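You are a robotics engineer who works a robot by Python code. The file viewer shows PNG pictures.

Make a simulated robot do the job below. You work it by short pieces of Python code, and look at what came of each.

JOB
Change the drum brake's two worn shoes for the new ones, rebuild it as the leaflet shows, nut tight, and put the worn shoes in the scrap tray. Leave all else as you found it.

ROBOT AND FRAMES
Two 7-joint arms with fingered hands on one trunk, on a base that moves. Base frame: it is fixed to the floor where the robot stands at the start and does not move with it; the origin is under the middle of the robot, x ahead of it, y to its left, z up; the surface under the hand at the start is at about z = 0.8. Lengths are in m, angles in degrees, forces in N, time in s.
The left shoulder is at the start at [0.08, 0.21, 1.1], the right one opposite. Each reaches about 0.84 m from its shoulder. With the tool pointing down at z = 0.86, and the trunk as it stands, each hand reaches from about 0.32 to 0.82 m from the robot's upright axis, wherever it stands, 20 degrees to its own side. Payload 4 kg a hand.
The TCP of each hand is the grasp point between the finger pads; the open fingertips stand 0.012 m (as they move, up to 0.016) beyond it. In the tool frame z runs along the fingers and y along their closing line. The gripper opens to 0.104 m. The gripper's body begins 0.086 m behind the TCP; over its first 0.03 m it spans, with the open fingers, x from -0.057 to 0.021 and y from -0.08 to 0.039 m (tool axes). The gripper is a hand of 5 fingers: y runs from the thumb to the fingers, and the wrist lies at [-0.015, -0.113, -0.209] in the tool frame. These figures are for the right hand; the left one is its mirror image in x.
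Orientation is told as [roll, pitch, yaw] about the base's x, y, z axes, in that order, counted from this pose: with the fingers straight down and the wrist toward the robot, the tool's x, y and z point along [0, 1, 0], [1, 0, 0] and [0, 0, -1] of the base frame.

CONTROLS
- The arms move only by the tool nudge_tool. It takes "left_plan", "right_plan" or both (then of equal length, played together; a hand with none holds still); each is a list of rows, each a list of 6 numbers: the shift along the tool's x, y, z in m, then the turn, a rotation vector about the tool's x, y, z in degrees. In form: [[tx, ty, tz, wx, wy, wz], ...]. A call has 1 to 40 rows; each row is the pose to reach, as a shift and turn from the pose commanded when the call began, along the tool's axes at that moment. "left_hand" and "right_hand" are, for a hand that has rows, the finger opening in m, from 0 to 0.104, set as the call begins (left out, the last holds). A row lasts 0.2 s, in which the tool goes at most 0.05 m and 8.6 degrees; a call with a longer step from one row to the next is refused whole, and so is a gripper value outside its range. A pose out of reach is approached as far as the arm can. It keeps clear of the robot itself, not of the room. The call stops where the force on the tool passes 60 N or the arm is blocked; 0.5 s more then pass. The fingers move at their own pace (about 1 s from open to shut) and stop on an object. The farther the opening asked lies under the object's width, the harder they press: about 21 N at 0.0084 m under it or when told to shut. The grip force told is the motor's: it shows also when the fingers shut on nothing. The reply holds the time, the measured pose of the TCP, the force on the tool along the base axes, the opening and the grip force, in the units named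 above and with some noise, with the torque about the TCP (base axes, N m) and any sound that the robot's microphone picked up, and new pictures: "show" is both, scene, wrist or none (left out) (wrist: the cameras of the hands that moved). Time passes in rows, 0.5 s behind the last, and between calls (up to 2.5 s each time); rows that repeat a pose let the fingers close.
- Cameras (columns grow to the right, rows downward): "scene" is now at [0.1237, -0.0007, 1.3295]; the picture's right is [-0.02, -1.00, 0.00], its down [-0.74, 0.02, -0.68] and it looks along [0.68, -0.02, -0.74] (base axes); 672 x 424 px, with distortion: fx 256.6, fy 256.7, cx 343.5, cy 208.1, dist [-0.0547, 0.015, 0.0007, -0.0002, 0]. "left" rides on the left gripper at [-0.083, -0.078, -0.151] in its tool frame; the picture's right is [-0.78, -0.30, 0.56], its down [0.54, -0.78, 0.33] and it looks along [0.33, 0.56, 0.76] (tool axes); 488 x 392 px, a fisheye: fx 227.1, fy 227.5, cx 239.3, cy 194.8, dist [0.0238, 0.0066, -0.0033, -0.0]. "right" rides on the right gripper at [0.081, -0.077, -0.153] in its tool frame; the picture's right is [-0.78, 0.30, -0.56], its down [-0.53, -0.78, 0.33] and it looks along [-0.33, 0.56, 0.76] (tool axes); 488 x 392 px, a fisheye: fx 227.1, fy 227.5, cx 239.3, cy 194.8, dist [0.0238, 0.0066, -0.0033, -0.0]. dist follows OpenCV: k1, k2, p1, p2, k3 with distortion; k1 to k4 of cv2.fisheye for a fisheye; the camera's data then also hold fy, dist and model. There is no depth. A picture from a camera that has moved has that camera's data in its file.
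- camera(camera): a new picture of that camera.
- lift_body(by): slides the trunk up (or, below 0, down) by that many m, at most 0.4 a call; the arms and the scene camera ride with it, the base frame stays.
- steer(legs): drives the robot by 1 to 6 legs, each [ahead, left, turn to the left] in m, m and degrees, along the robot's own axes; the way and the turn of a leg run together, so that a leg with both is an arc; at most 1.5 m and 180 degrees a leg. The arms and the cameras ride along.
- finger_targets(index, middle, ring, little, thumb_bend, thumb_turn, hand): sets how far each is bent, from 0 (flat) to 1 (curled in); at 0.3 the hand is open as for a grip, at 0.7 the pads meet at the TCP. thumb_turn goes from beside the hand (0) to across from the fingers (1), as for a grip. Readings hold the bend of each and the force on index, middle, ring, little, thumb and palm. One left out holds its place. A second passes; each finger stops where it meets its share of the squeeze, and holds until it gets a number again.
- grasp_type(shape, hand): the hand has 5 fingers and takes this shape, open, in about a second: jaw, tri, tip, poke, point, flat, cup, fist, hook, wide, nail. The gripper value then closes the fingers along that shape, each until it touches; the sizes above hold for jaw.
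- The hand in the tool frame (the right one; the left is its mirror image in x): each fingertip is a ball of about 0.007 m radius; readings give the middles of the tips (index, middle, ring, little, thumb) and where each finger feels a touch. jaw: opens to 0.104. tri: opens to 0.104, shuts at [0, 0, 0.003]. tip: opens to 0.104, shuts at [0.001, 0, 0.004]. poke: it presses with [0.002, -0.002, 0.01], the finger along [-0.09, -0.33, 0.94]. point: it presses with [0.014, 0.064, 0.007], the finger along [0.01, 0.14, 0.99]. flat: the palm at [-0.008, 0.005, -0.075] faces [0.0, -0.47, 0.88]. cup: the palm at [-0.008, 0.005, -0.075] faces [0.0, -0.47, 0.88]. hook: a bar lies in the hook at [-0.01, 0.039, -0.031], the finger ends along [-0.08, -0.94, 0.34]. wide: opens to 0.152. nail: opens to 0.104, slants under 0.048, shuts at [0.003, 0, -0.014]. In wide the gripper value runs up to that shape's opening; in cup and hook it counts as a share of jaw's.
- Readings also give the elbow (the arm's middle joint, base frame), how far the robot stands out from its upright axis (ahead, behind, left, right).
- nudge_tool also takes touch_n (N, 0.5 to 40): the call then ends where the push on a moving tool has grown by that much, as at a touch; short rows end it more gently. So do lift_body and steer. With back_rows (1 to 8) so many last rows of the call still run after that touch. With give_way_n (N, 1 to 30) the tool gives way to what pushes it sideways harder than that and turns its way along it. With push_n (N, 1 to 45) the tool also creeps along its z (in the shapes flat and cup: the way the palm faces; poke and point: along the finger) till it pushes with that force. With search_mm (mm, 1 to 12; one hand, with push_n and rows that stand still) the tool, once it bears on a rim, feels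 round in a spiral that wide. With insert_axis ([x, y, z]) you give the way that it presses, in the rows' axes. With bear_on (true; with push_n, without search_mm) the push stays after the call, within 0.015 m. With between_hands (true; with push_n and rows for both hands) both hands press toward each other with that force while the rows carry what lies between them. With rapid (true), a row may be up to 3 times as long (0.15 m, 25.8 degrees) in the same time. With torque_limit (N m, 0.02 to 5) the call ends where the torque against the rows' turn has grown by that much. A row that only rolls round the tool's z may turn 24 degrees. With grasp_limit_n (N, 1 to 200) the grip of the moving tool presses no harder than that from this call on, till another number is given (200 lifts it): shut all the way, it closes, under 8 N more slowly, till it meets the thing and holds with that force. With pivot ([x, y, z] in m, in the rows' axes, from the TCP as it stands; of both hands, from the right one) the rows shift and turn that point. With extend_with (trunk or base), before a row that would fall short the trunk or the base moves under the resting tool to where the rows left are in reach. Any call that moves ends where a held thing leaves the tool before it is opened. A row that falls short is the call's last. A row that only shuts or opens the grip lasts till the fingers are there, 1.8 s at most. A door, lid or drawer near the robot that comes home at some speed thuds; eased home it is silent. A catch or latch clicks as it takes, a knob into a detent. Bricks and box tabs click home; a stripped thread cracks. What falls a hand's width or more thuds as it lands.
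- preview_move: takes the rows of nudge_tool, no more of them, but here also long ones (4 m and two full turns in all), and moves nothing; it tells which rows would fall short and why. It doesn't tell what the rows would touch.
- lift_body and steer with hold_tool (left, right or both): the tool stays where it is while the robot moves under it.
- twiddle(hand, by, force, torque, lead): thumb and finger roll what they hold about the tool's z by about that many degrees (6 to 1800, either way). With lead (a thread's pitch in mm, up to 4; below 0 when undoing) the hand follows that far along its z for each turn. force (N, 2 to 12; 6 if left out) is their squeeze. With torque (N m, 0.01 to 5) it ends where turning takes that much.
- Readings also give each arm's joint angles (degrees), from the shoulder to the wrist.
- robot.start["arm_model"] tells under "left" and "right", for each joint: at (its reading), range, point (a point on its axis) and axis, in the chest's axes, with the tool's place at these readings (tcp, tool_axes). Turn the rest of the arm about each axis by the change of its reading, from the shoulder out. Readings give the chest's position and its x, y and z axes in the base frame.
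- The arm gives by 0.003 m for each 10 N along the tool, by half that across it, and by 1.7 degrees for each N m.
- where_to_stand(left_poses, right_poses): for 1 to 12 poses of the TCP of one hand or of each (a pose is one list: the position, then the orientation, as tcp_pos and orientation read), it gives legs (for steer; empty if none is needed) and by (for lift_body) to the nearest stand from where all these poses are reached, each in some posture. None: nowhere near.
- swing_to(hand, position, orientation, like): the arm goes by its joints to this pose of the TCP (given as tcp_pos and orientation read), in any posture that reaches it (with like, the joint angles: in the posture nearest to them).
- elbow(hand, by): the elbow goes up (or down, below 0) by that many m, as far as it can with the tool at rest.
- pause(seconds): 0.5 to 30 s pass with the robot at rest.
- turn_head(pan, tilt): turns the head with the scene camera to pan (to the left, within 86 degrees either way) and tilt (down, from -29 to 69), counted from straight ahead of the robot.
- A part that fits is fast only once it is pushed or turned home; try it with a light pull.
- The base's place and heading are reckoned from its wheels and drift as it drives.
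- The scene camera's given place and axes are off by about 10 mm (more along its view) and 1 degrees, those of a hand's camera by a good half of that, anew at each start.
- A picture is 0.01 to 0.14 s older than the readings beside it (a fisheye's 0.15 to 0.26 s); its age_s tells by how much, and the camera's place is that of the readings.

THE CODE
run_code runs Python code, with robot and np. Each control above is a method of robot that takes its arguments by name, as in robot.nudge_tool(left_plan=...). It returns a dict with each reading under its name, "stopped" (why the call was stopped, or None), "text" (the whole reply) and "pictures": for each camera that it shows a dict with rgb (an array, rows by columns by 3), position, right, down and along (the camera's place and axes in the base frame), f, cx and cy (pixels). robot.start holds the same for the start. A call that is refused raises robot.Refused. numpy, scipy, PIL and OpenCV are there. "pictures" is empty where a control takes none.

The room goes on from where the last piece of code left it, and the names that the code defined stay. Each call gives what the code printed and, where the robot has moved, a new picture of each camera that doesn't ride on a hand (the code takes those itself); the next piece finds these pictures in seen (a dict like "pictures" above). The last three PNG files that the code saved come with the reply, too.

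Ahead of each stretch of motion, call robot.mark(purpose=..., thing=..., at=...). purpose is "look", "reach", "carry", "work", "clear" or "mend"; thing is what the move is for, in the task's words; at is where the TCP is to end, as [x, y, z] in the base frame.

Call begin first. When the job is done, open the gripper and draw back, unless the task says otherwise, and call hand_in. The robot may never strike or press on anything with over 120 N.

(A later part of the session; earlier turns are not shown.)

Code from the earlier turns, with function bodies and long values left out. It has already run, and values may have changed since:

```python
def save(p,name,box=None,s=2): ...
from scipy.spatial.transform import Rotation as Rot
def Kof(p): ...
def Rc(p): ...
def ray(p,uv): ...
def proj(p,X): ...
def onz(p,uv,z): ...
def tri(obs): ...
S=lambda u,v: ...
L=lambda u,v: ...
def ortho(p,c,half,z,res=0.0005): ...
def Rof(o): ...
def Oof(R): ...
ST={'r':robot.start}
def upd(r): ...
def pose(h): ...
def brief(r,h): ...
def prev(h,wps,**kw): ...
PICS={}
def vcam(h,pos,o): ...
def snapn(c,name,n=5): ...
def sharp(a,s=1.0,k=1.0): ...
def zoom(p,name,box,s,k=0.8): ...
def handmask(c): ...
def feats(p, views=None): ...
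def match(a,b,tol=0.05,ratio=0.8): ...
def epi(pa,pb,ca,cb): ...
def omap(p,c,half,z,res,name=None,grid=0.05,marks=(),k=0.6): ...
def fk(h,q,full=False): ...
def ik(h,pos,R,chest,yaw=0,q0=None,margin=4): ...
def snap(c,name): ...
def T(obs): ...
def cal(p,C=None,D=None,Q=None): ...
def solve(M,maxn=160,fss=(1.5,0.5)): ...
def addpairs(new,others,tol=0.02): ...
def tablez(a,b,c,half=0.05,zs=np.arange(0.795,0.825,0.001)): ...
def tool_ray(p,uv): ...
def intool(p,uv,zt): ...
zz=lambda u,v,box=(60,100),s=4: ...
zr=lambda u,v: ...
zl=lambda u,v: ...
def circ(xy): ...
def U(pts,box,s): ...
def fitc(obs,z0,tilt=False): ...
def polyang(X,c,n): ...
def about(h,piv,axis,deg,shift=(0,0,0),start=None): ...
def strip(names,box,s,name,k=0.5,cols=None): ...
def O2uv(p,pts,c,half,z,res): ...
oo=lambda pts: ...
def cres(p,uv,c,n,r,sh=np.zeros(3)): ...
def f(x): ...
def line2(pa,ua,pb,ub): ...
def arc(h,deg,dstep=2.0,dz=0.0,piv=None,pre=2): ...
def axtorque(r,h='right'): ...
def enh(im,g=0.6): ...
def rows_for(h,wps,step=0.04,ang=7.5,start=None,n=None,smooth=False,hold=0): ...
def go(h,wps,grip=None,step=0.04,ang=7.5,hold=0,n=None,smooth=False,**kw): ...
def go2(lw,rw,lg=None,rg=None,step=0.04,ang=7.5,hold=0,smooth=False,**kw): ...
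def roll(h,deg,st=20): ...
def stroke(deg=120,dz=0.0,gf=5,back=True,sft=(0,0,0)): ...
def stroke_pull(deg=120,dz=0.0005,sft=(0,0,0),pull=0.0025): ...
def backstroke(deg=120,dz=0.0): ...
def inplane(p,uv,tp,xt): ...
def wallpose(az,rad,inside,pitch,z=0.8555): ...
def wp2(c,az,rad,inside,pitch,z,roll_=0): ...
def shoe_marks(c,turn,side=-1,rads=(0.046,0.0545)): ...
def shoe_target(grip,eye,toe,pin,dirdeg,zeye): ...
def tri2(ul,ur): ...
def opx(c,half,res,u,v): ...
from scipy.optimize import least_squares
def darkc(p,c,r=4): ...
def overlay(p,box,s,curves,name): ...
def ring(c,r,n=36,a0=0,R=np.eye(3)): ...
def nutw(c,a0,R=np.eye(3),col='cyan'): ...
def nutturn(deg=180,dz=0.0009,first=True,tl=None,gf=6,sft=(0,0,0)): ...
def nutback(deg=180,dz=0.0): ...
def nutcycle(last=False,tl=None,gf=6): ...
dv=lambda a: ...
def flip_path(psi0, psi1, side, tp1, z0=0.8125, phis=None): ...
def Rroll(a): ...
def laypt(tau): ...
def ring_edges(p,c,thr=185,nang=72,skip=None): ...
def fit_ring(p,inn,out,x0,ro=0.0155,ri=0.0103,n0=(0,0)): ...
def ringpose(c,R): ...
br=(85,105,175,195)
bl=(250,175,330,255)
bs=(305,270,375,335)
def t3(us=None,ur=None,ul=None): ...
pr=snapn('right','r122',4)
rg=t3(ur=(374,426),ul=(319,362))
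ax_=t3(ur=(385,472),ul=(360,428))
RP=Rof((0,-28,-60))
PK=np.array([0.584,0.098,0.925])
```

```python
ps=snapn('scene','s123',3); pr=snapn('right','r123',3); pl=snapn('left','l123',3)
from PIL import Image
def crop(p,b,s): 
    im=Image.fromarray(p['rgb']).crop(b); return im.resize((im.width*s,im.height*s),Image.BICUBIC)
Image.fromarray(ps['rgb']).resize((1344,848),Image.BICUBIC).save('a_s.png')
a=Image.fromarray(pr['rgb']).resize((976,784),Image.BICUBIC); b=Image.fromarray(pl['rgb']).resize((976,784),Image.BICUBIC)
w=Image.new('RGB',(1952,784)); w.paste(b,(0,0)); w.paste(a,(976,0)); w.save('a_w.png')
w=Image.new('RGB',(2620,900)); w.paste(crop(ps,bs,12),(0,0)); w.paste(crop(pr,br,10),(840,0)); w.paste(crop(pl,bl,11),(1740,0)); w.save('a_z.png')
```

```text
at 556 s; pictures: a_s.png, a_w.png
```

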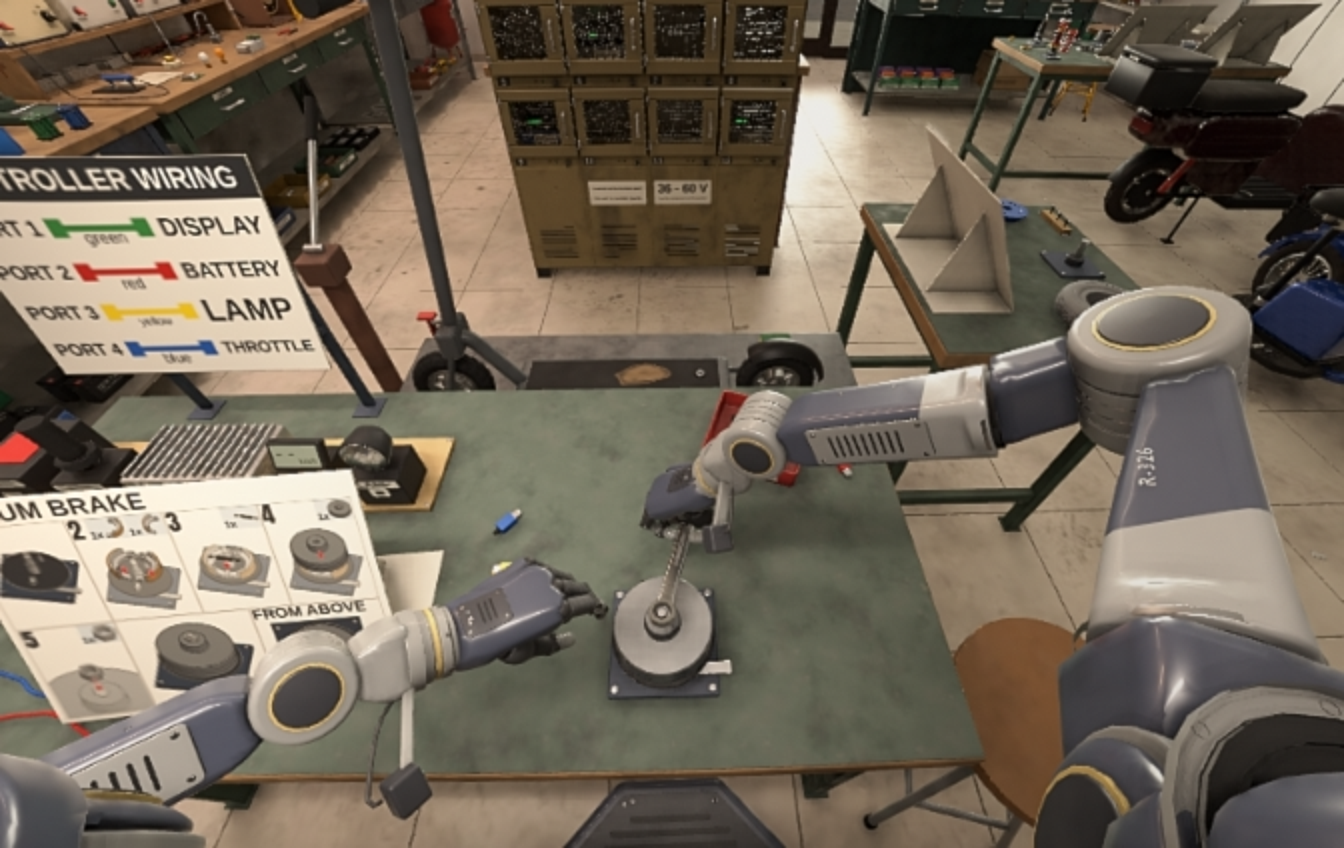

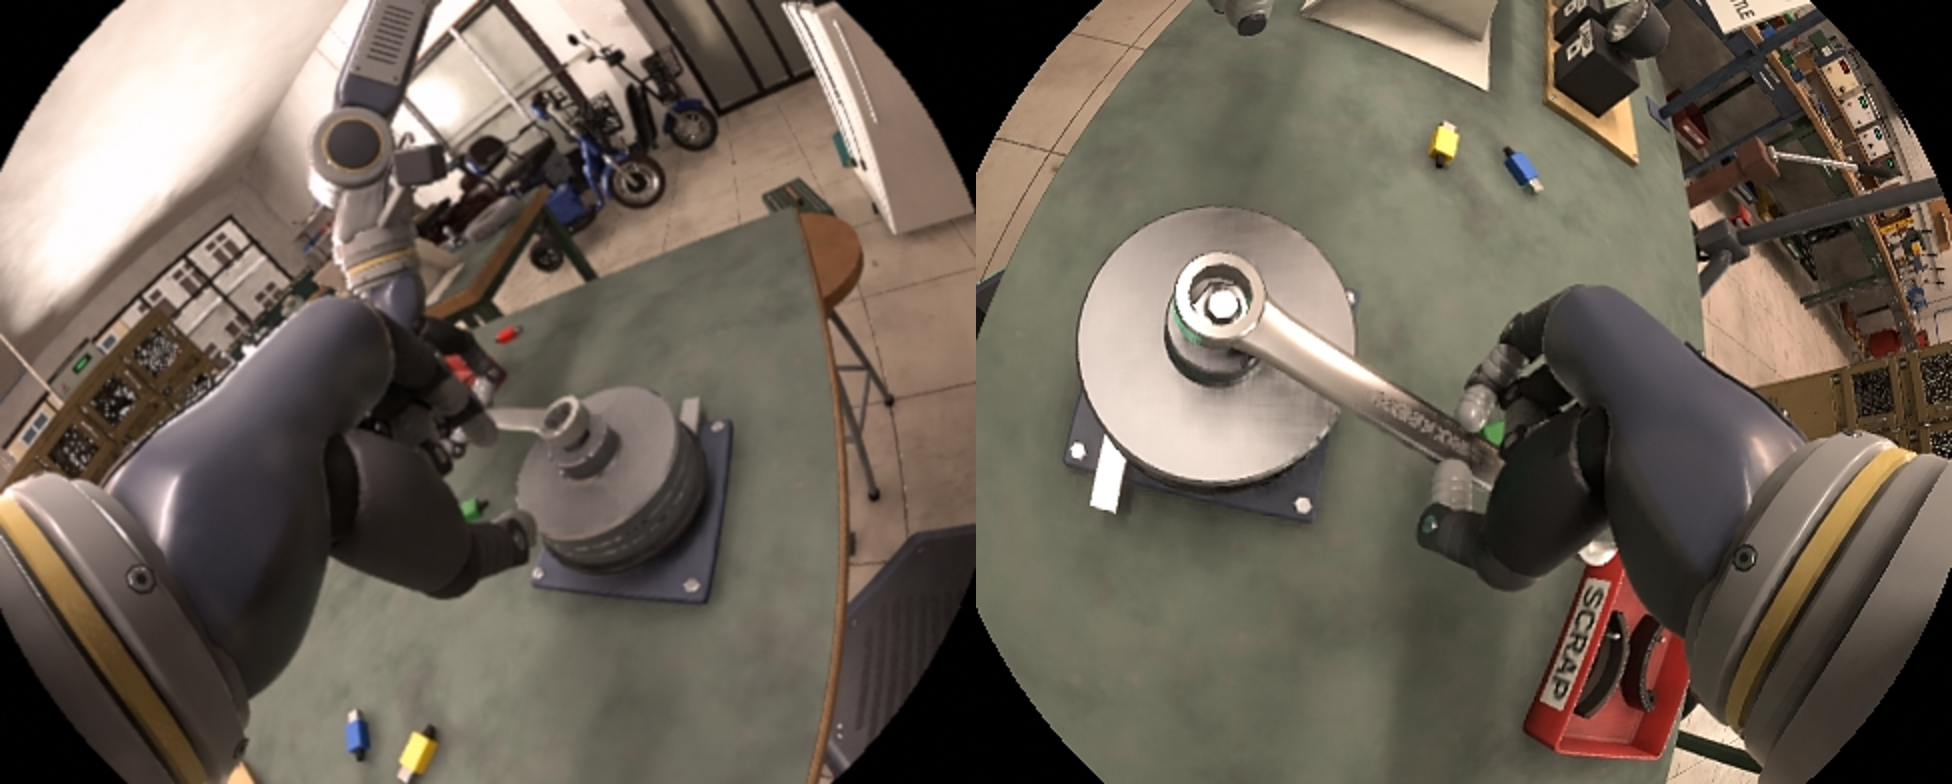

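View /home/user/a_z.png

```text
The path /home/user/a_z.png does not exist. Please provide a valid path.
```

```python
import os; print(os.getcwd())
w=Image.new('RGB',(1800,900)); w.paste(crop(pr,br,10),(0,0)); w.paste(crop(pl,bl,11),(900,0)); w.save('a_z2.png')
crop(ps,bs,12).save('a_z3.png')
print(ST['r']['text'])
```

```text
/workdir/runs/start0
time_s: 556.4
left_tcp_pos: [0.5586, 0.172, 0.9643]
left_orientation: [-0.3, -27.9, -59.8]
left_force: [0.4, 0.2, 0.0]
left_mean force: [-0.53, 0.06, 0.14]
left_moment: [-0.02, 0.0, 0.04]
left_finger_gap: 0.0292
left_grasp_force: 0.2
left_shape: tip
left_bend: [0.58, 0.93, 0.95, 0.96, 0.59, 1.0]
left_finger forces: [0.0, 0.0, 0.0, 0.0, 0.1, 0.0]
left_fingertips: [[-0.0002, 0.0225, 0.0039], [0.0086, -0.004, -0.0476], [0.0244, -0.007, -0.056], [0.0375, -0.0083, -0.0627], [0.0004, -0.0232, 0.0035]]
left_joint angles: [93.5, 67.6, -136.4, 127.6, 85.9, -10.9, -46.8]
left_elbow: [0.3031, 0.5859, 1.1722]
right_tcp_pos: [0.695, 0.0581, 0.8898]
right_orientation: [0.0, 10.5, 72.0]
right_force: [0.5, -0.4, -1.1]
right_mean force: [0.43, 0.03, -1.83]
right_moment: [0.04, 0.04, 0.0]
right_finger_gap: 0.0153
right_grasp_force: 9.9
right_shape: nail
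right_bend: [0.73, 1.0, 1.0, 1.0, 0.5, 1.0]
right_finger forces: [8.1, 0.0, 0.1, 0.0, 16.4, 0.0]
right_fingertips: [[0.0036, 0.0147, -0.0146], [-0.0076, -0.0017, -0.0583], [-0.0255, -0.0032, -0.0645], [-0.0367, -0.0057, -0.0698], [0.0025, -0.014, -0.0152]]
right_touch: [[0.0027, 0.0113, -0.0147], -, -, -, [0.0014, -0.009, -0.0093]]
right_joint angles: [24.7, 88.8, -122.5, 89.4, 94.6, -31.2, -11.0]
right_elbow: [0.5975, -0.258, 1.2782]
right joints allow a turn about the tool's z of: [0.0, -150.0]
trunk travel left (down, up): [-0.647, 0.193]
robot x, y, heading: [0.2485, 0.096, -0.4]
stands out: [0.515, 0.27, 0.566, 0.425]
chest position: [0.2556, 0.0954, 1.2722]
chest axes: [[1.0, -0.0022, -0.0022], [0.0022, 1.0, -0.0005], [0.0022, 0.0005, 1.0]]
head pan, tilt: [-1.3, 47.2]
at 556 s; pictures: a_z2.png, a_z3.png
```

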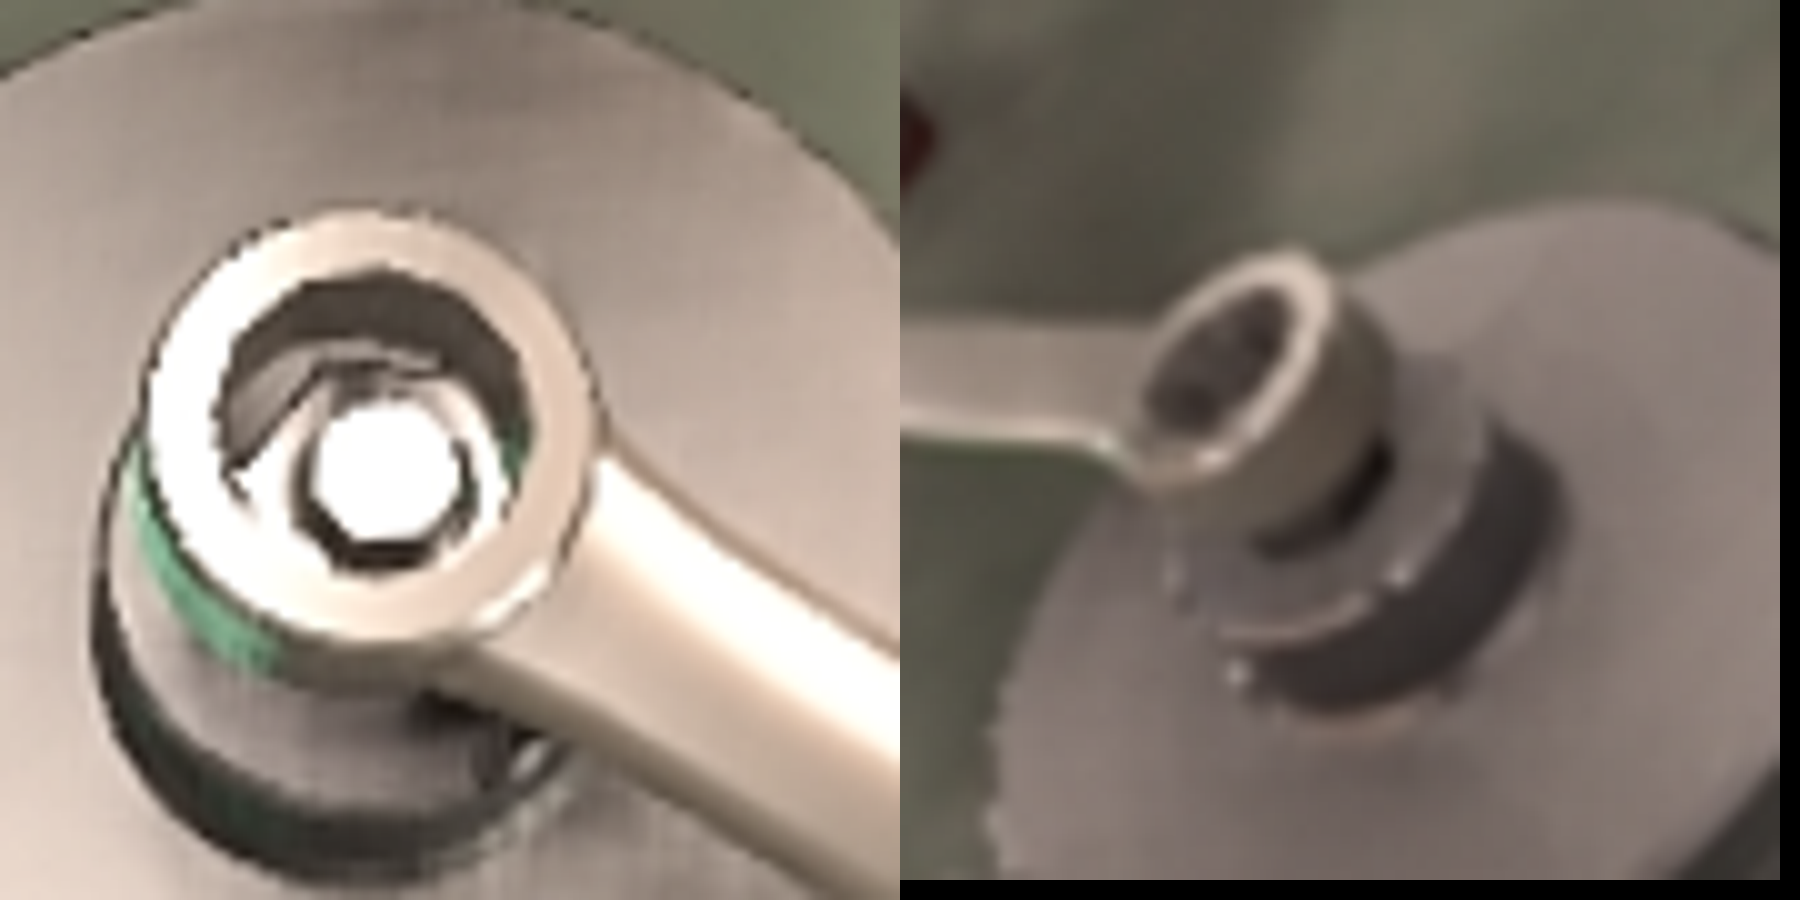

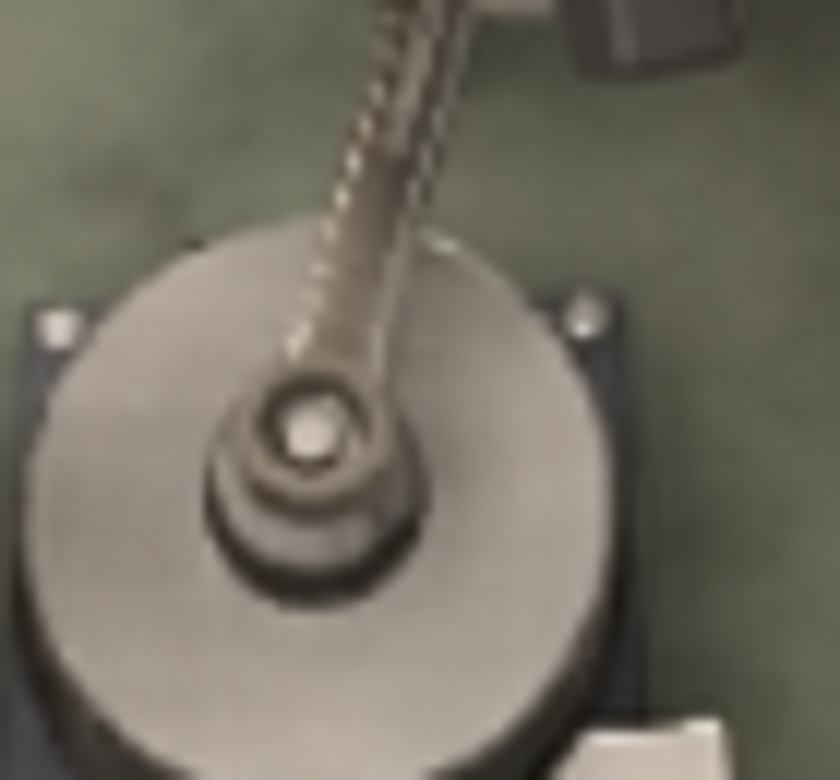

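```python
RP=Rof((0,-28,-60)); PK=np.array([0.584,0.098,0.925])
robot.mark(purpose='reach',thing='spanner ring',at=[float(v) for v in PK+[-0.003,0.006,0.008]])
r=upd(robot.grasp_type(shape='poke',hand='left')); brief(r,'left')
pR,RR=about('right',np.r_[0.5915,0.0925,0.9],(0,0,1),-3,shift=np.r_[dv(-19)*0.001,0.0006])
print(pR,Oof(RR))
r=go2([(PK+[-0.005,0.02,0.025],RP),(PK+[-0.001,0.003,0.008],RP)],[(pR,RR)],step=0.02,hold=1)
print(r['left_fingertips'])
ps=snapn('scene','s124',3); pr=snapn('right','r124',3); pl=snapn('left','l124',3)
def views(name):
    w=Image.new('RGB',(1800,900)); w.paste(crop(pr,br,10),(0,0)); w.paste(crop(ps,bs,12),(920,0)); w.save(name+'_z.png')
    a=Image.fromarray(pr['rgb']).resize((976,784),Image.BICUBIC); b=Image.fromarray(pl['rgb']).resize((976,784),Image.BICUBIC)
    w=Image.new('RGB',(1952,784)); w.paste(b,(0,0)); w.paste(a,(976,0)); w.save(name+'_w.png')
views('v124')
```

```text
left t 558.0 stop: None | p [0.5586, 0.1721, 0.9643] o [-0.3, -28.0, -59.9] F [0.7, 0.4, -0.4] M [0.01, 0.04, 0.01] gap 0.0 gf 0.0 ff [0.0, 0.1, 0.0, 0.0, 0.1, 0.0]
[0.6941 0.0524 0.8904] [ 0.  10.5 69. ]
left t 559.7 stop: None | p [0.585, 0.1025, 0.9331] o [-0.4, -27.9, -59.8] F [0.6, -0.1, 0.4] M [-0.01, 0.02, 0.03] gap 0.0 gf 0.0 ff [0.0, 0.1, 0.1, 0.0, 0.0, 0.1]
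    left joints allow a turn about the tool's z of: [20.0, -10.0] / right joints allow a turn about the tool's z of: [0.0, -150.0]
right t 559.7 stop: None | p [0.6955, 0.0518, 0.8884] o [-0.1, 10.6, 69.1] F [-0.2, -0.7, -1.7] M [0.03, 0.04, 0.01] gap 0.0153 gf 10.0 ff [8.1, 0.1, 0.0, 0.1, 15.9, 0.0]
    left joints allow a turn about the tool's z of: [20.0, -10.0] / right joints allow a turn about the tool's z of: [0.0, -150.0]
[[-0.0027, 0.0011, 0.0025], [0.0088, -0.0031, -0.0464], [0.0249, -0.0068, -0.0549], [0.0369, -0.0086, -0.0624], [-0.0057, -0.0031, -0.0413]]
at 560 s; pictures: scene, v124_z.png, v124_w.png
```

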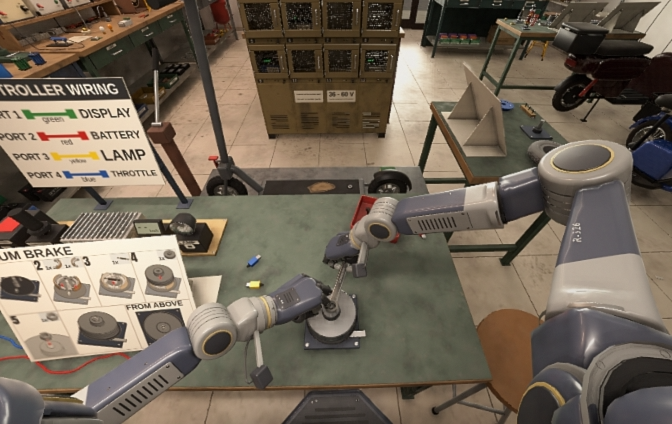

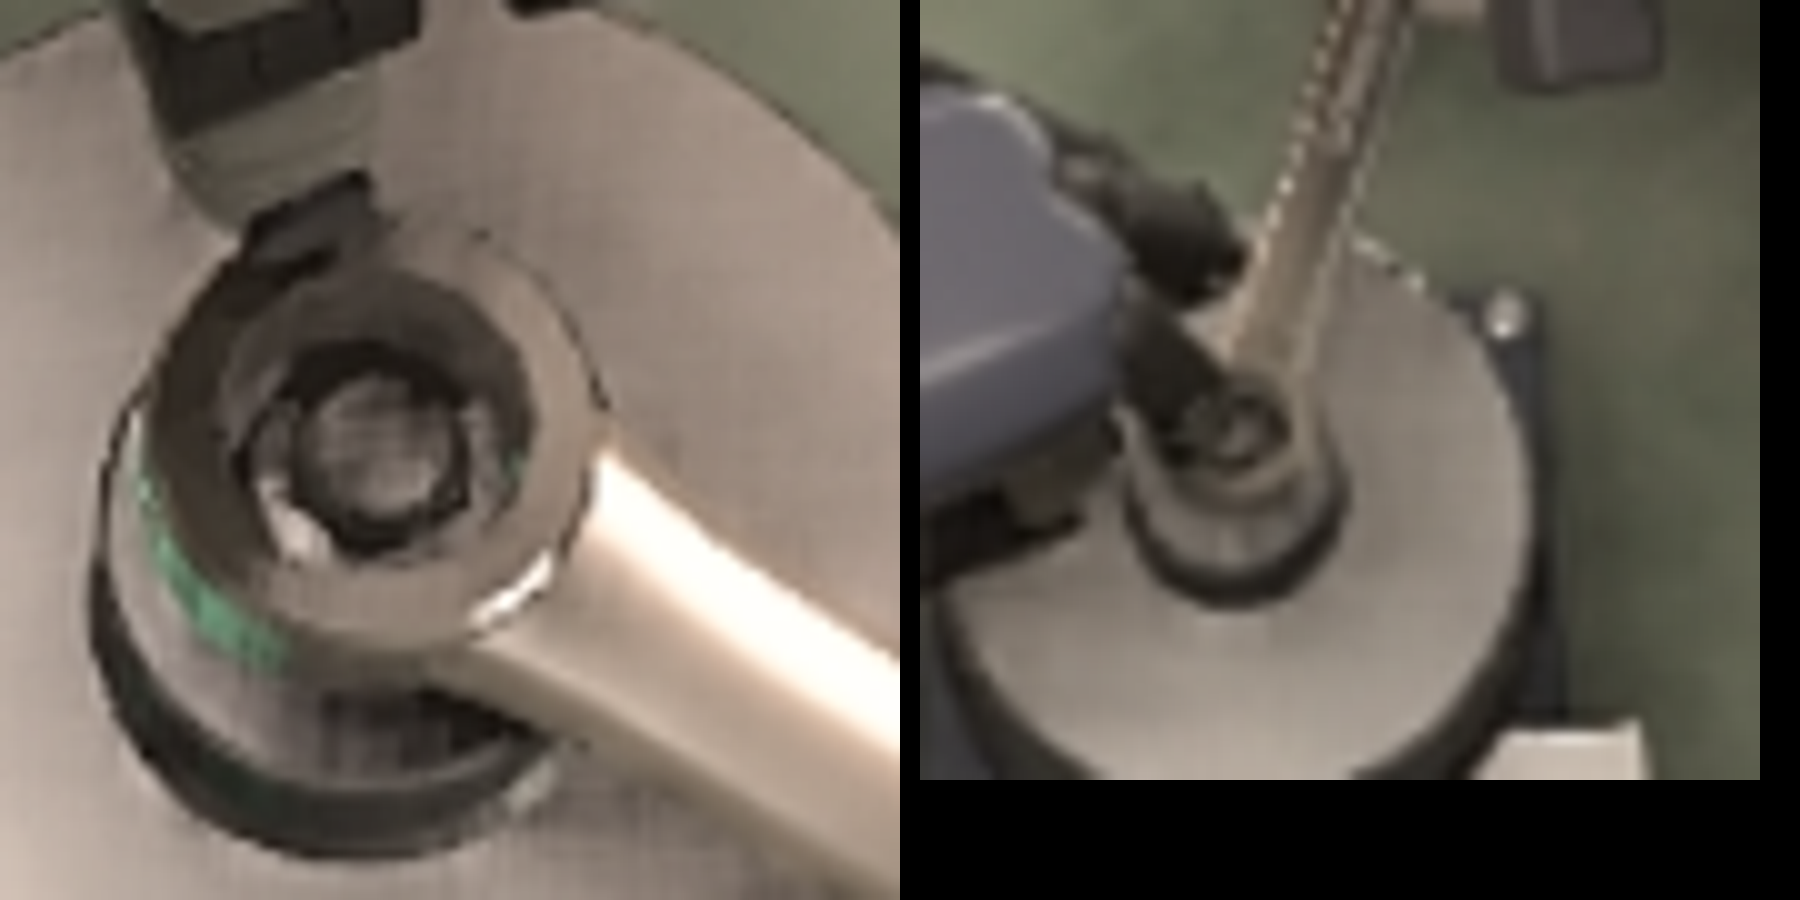

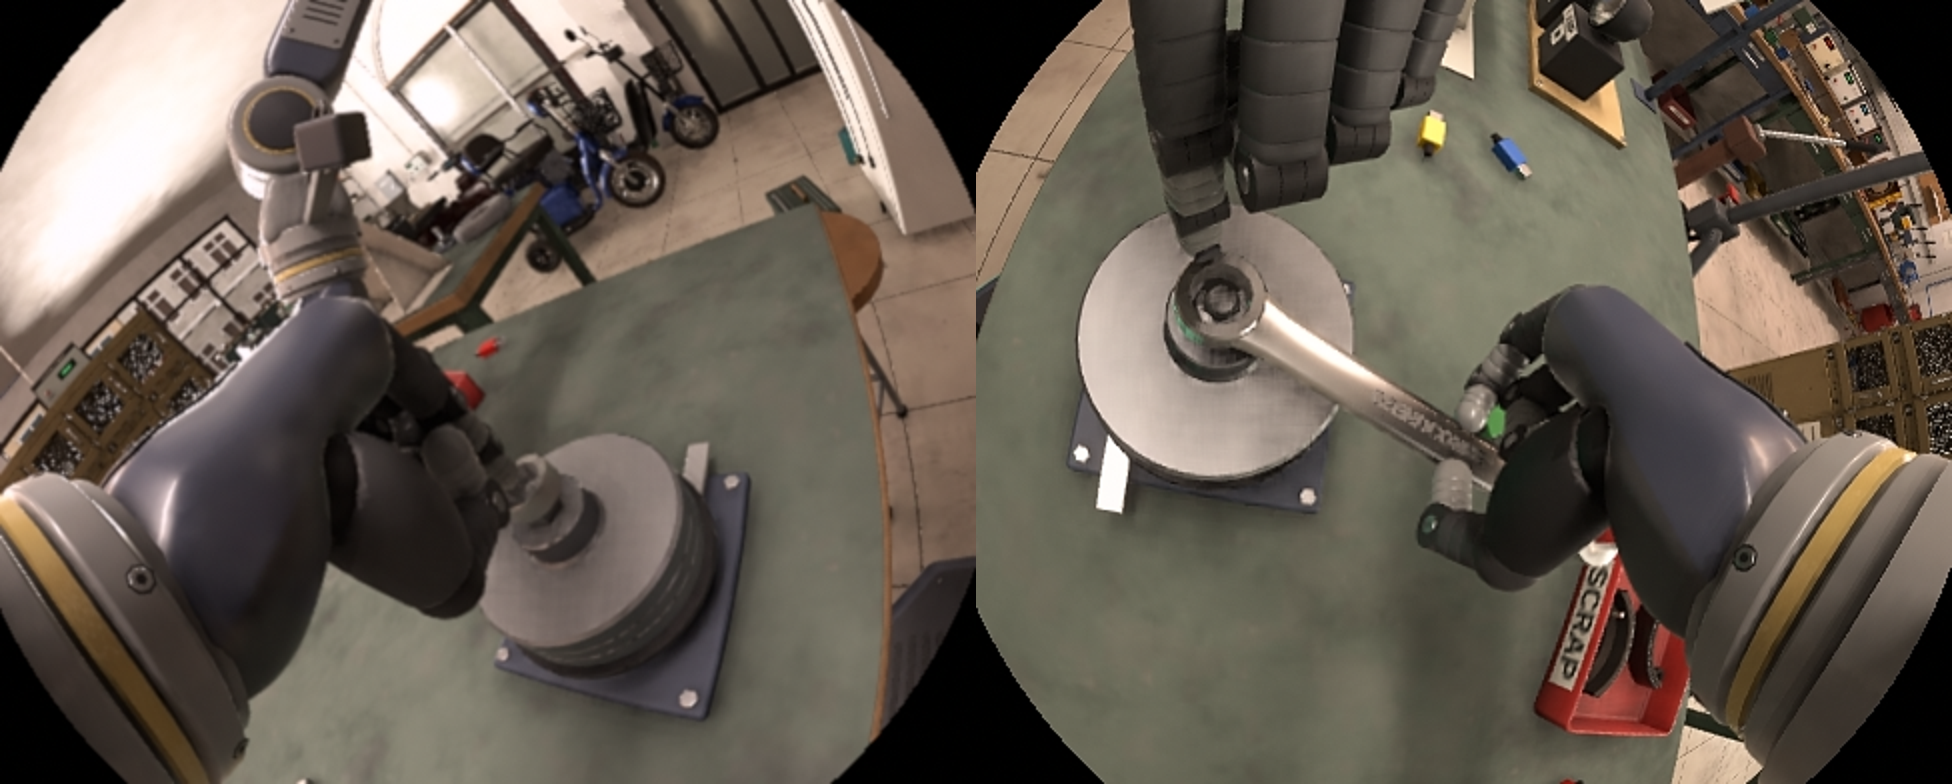

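```python
for nm in ['r123','r124']:
    p=PICS[nm]; print(nm,p['position'])
a=omap(PICS['r124'],(0.5925,0.091),0.03,0.900,0.0001,grid=0.01); b=omap(PICS['r124'],(0.5925,0.091),0.03,0.909,0.0001,grid=0.01); c=omap(PICS['r123'],(0.5925,0.091),0.03,0.900,0.0001,grid=0.01)
w=Image.new('RGB',(1800,600)); w.paste(a,(0,0)); w.paste(b,(600,0)); w.paste(c,(1200,0)); w.save('o124.png')
crop(pl,(230,205,310,285),11).save('l124z.png')
```

```text
r123 [0.6033 0.0387 1.0529]
r124 [0.6002 0.0373 1.0527]
at 560 s; pictures: o124.png, l124z.png
```

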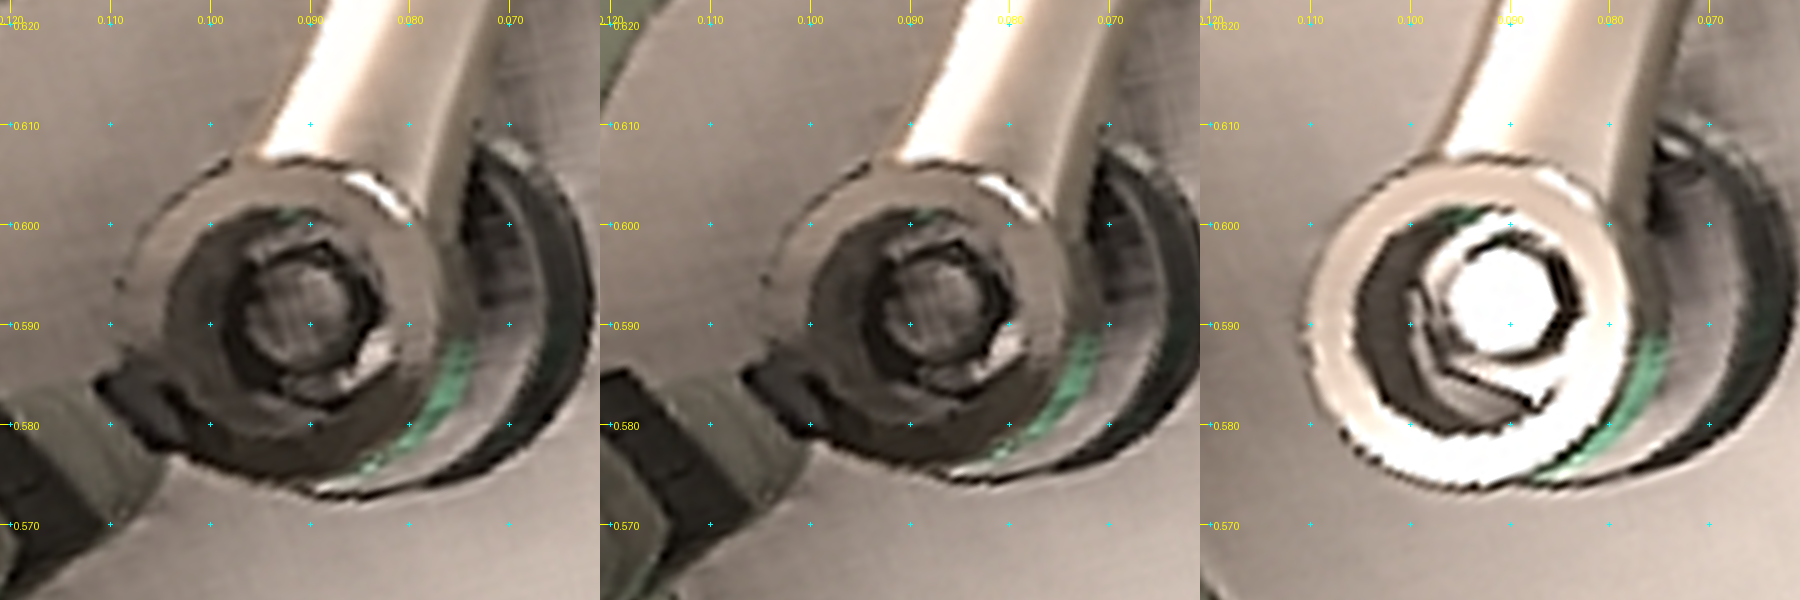

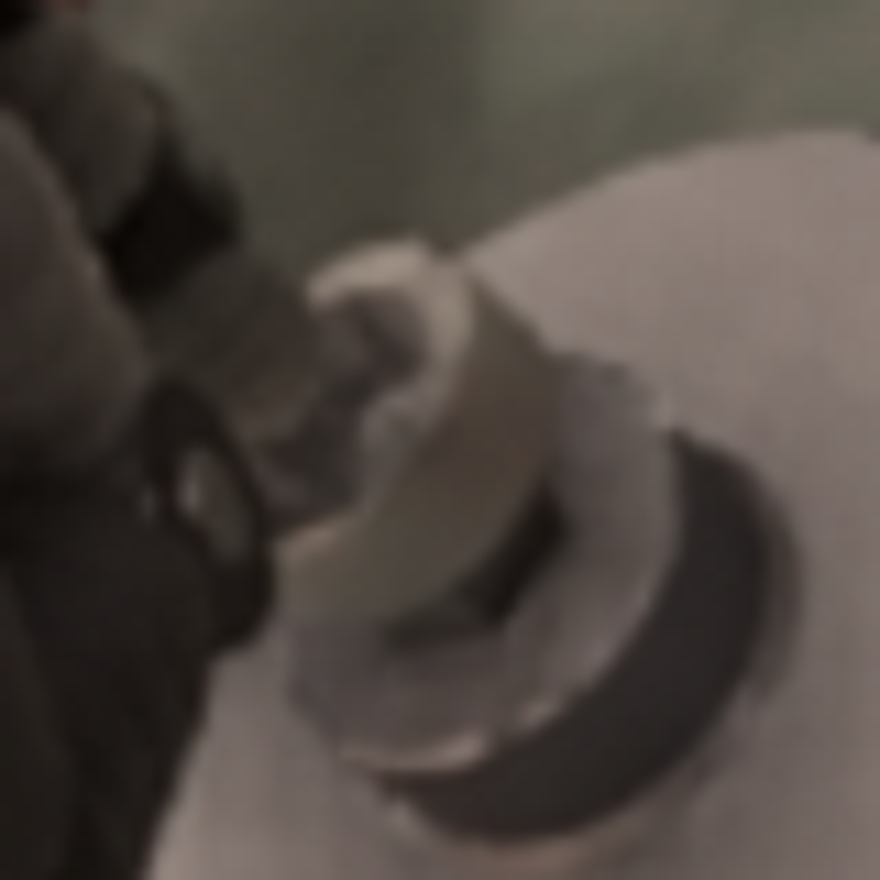

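```python
def rows_abs(h,poses):
    p0,Ra=pose(h)
    return [[float(v) for v in np.r_[Ra.T@(np.array(p)-p0),np.degrees(Rot.from_matrix(Ra.T@Rw).as_rotvec())]] for p,Rw in poses]
robot.mark(purpose='work',thing='spanner ring onto the nut',at=[0.5843,0.0985,0.910])
pL,RL=pose('left'); pR,RR=pose('right')
Lp=[([0.5845,0.100,0.928],RP),([0.5843,0.0988,0.924],RP),([0.5843,0.0985,0.921],RP)]+[([0.5843,0.0985,z],RP) for z in (0.9195,0.918,0.9165,0.915,0.9135,0.912,0.9105,0.909)]
d=np.r_[dv(-21)*0.0004,0]
Rp=[(pR+d+[0,0,0.001],RR)]*4+[(pR+d+[0,0,0.001-0.0012*(k+1)],RR) for k in range(7)]
r=upd(robot.nudge_tool(left_plan=rows_abs('left',Lp),right_plan=rows_abs('right',Rp),touch_n=5)); brief(r,'left'); brief(r,'right'); print(r.get('left_touch'))
ps=snapn('scene','s125',3); pr=snapn('right','r125',3); pl=snapn('left','l125',3)
def views(name,bl_=(230,205,310,285)):
    w=Image.new('RGB',(1800,900)); w.paste(crop(pr,br,10),(0,0)); w.paste(crop(pl,bl_,11),(910,0)); w.save(name+'_z.png')
    a=Image.fromarray(pr['rgb']).resize((976,784),Image.BICUBIC); b=Image.fromarray(pl['rgb']).resize((976,784),Image.BICUBIC)
    w=Image.new('RGB',(1952,784)); w.paste(b,(0,0)); w.paste(a,(976,0)); w.save(name+'_w.png')
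views('v125')
```

```text
left t 561.7 stop: stopped in row 7 (left hand): the force on the tool changed by as much as was asked; the commanded pose now lies on the row's line, as far along as the tool got | p [0.5843, 0.0958, 0.9202] o [-0.1, -28.4, -59.9] F [0.1, -1.3, 2.3] M [0.0, -0.01, 0.0] gap 0.0 gf 0.0 ff [1.8, 0.1, 0.0, 0.0, 0.0, 0.0]
    left joints allow a turn about the tool's z of: [160.0, -10.0] / right joints allow a turn about the tool's z of: [0.0, -150.0] / stopped in row 7 (left hand): the force on the tool changed by as much as was asked; the commanded pose now lies on the row's line, as far along as the tool got
right t 561.7 stop: stopped in row 7 (left hand): the force on the tool changed by as much as was asked; the commanded pose now lies on the row's line, as far along as the tool got | p [0.6958, 0.0518, 0.889] o [-0.1, 10.6, 69.1] F [0.0, -0.7, -2.3] M [0.01, -0.03, -0.01] gap 0.0152 gf 10.1 ff [9.0, 0.0, 0.1, 0.1, 8.0, 0.1]
    left joints allow a turn about the tool's z of: [160.0, -10.0] / right joints allow a turn about the tool's z of: [0.0, -150.0] / stopped in row 7 (left hand): the force on the tool changed by as much as was asked; the commanded pose now lies on the row's line, as far along as the tool got
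[[-0.0018, -0.0002, 0.0078], None, None, None, None]
at 562 s; pictures: scene, v125_z.png, v125_w.png
```

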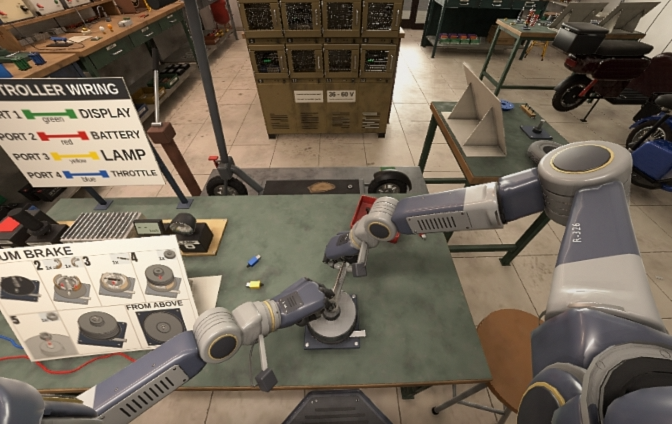

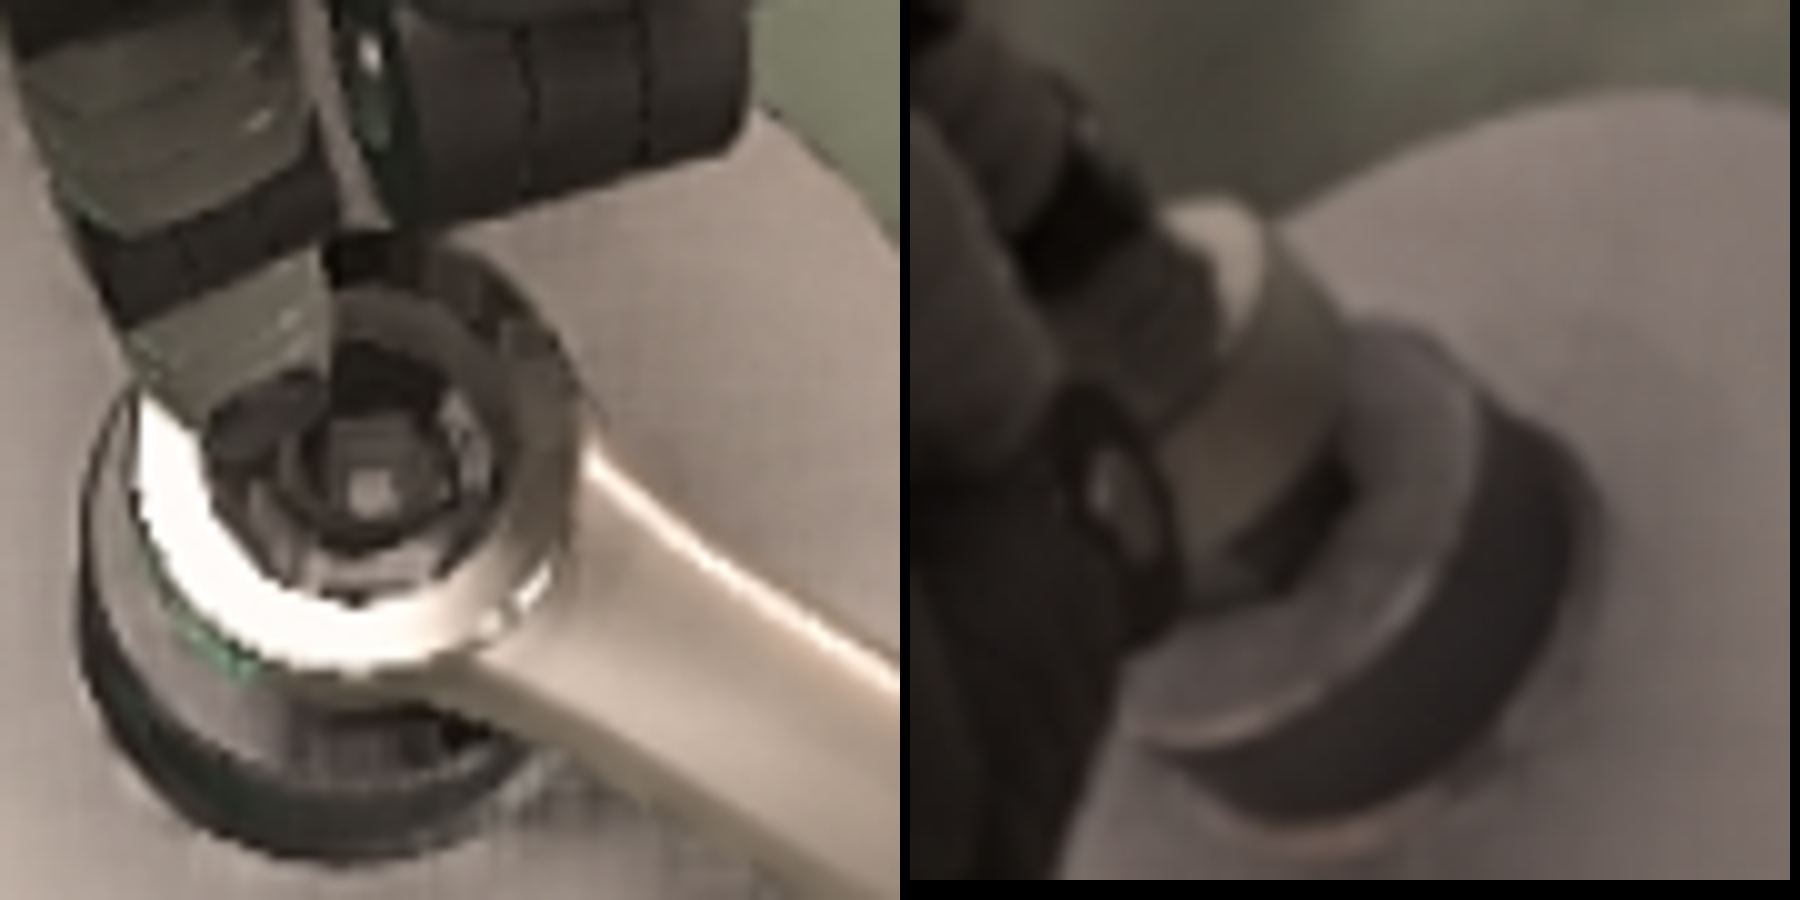

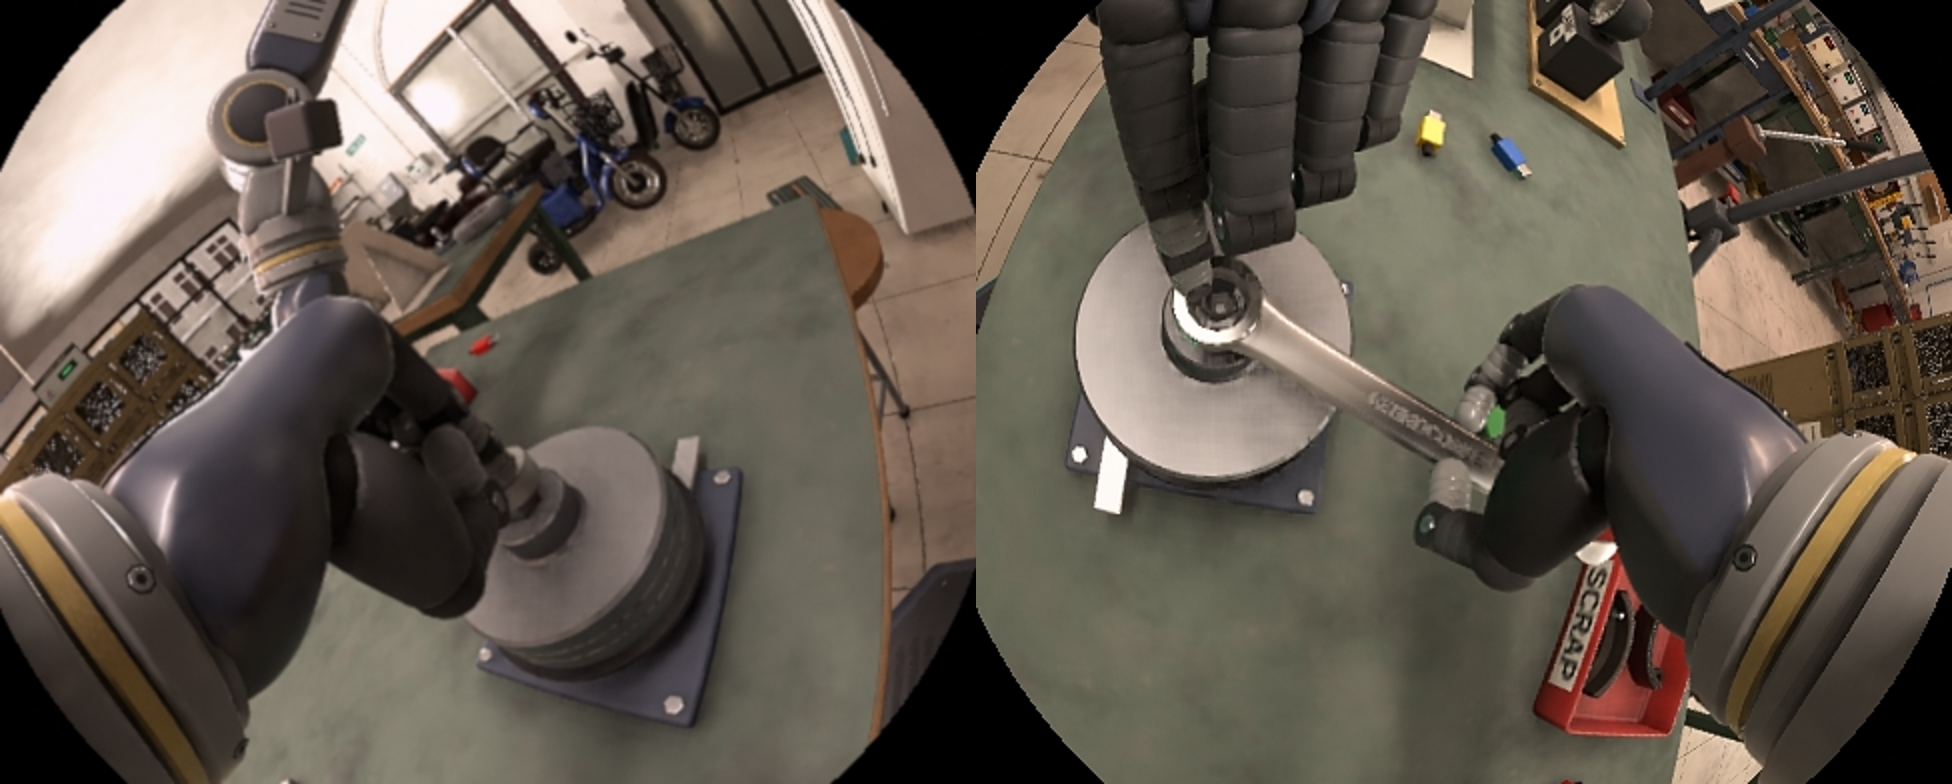

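```python
def fitring2(obs,x0,th=0.011):
    # obs: list of (pic, uv array, radius, dz)
    rs=[(cal(p)['position'],ray(cal(p),np.array(uv)),rad,dz) for p,uv,rad,dz in obs]
    def f(x):
        n=np.array([x[3],x[4],1.]); n/=np.linalg.norm(n); res=[]
        for o,d,rad,dz in rs:
            c=x[:3]+n*dz; X=o+d*(((c-o)@n)/(d@n))[:,None]; res.append((np.linalg.norm(X-c,axis=1)-rad)*1000)
        return np.concatenate(res)
    s=least_squares(f,np.r_[x0,0,0],x_scale=[.001,.001,.001,.02,.02],loss='soft_l1',f_scale=0.4); return s.x,np.round(s.fun,1)
b2=(230,205,310,285)
ro=U([(138,440),(150,530),(200,610),(280,660),(360,672),(450,650),(530,580),(580,410),(550,320),(480,250),(420,230)],br,10)
lo=U([(290,197),(340,225),(355,275),(335,330),(300,395),(260,440)],b2,11)
lb=U([(435,330),(440,400),(400,470),(350,525),(300,575)],b2,11)
x,res=fitring2([(pr,ro,0.0155,0),(pl,lo,0.0155,0),(pl,lb,0.0155,-0.011)],(0.592,0.091,0.908)); print(x,res)
# the hub as a reference in both
hr=U([(100,520),(110,620),(170,720),(270,780),(350,792),(440,775)],br,10)
hl=U([(520,335),(565,420),(560,520),(500,620),(420,690),(330,740),(260,748)],b2,11)
for rad in (0.019,0.02,0.021):
    xh,res=fitring2([(pr,hr,rad,0),(pl,hl,rad,0)],(0.592,0.091,0.888)); print(rad,xh,res)
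n=np.array([x[3],x[4],1]); n/=np.linalg.norm(n); Rn=Rot.align_vectors([n],[[0,0,1]])[0].as_matrix()
cur=[(ring(x[:3],0.0155,R=Rn),'red'),(ring(x[:3]-0.011*n,0.0155,R=Rn),'orange'),(ring(x[:3],0.0105,R=Rn),'red'),(ring((0.593,0.092,0.888),0.02),'cyan'),(ring((0.593,0.092,0.898),0.0098,6,9.5),'lime')]
overlay(pr,br,10,cur,'o1.png'); overlay(pl,b2,11,cur,'o2.png'); overlay(ps,bs,12,cur,'o3.png')
```

```text
[ 0.5929  0.0879  0.9075  0.1864 -0.0031] [ 0.4  1.1  1.4  1.3  0.8  0.1 -0.8 -0.3  0.2  0.4 -0.1 -0.2 -2.1 -0.4 -0.1  0.6  0.4 -3.  -0.4 -0.2 -0.4  1. ]
0.019 [0.5914 0.0887 0.8817 0.2105 0.0156] [ 0.3  0.4  0.4  0.2  0.1  0.2  0.  -2.2  0.   0.2 -0.3  1.4  4.3]
0.02 [ 0.592   0.0897  0.8824  0.1942 -0.0135] [-0.1  0.4  0.6  0.3  0.  -0.1  0.  -2.1  0.1  0.3 -0.5  0.3  2. ]
0.021 [ 0.5927  0.0907  0.8835  0.1471 -0.05  ] [-0.3  0.3  0.7  0.4  0.  -0.5 -0.1 -2.1 -0.   0.4 -0.3 -0.   0.3]
at 562 s; pictures: o1.png, o2.png, o3.png
```

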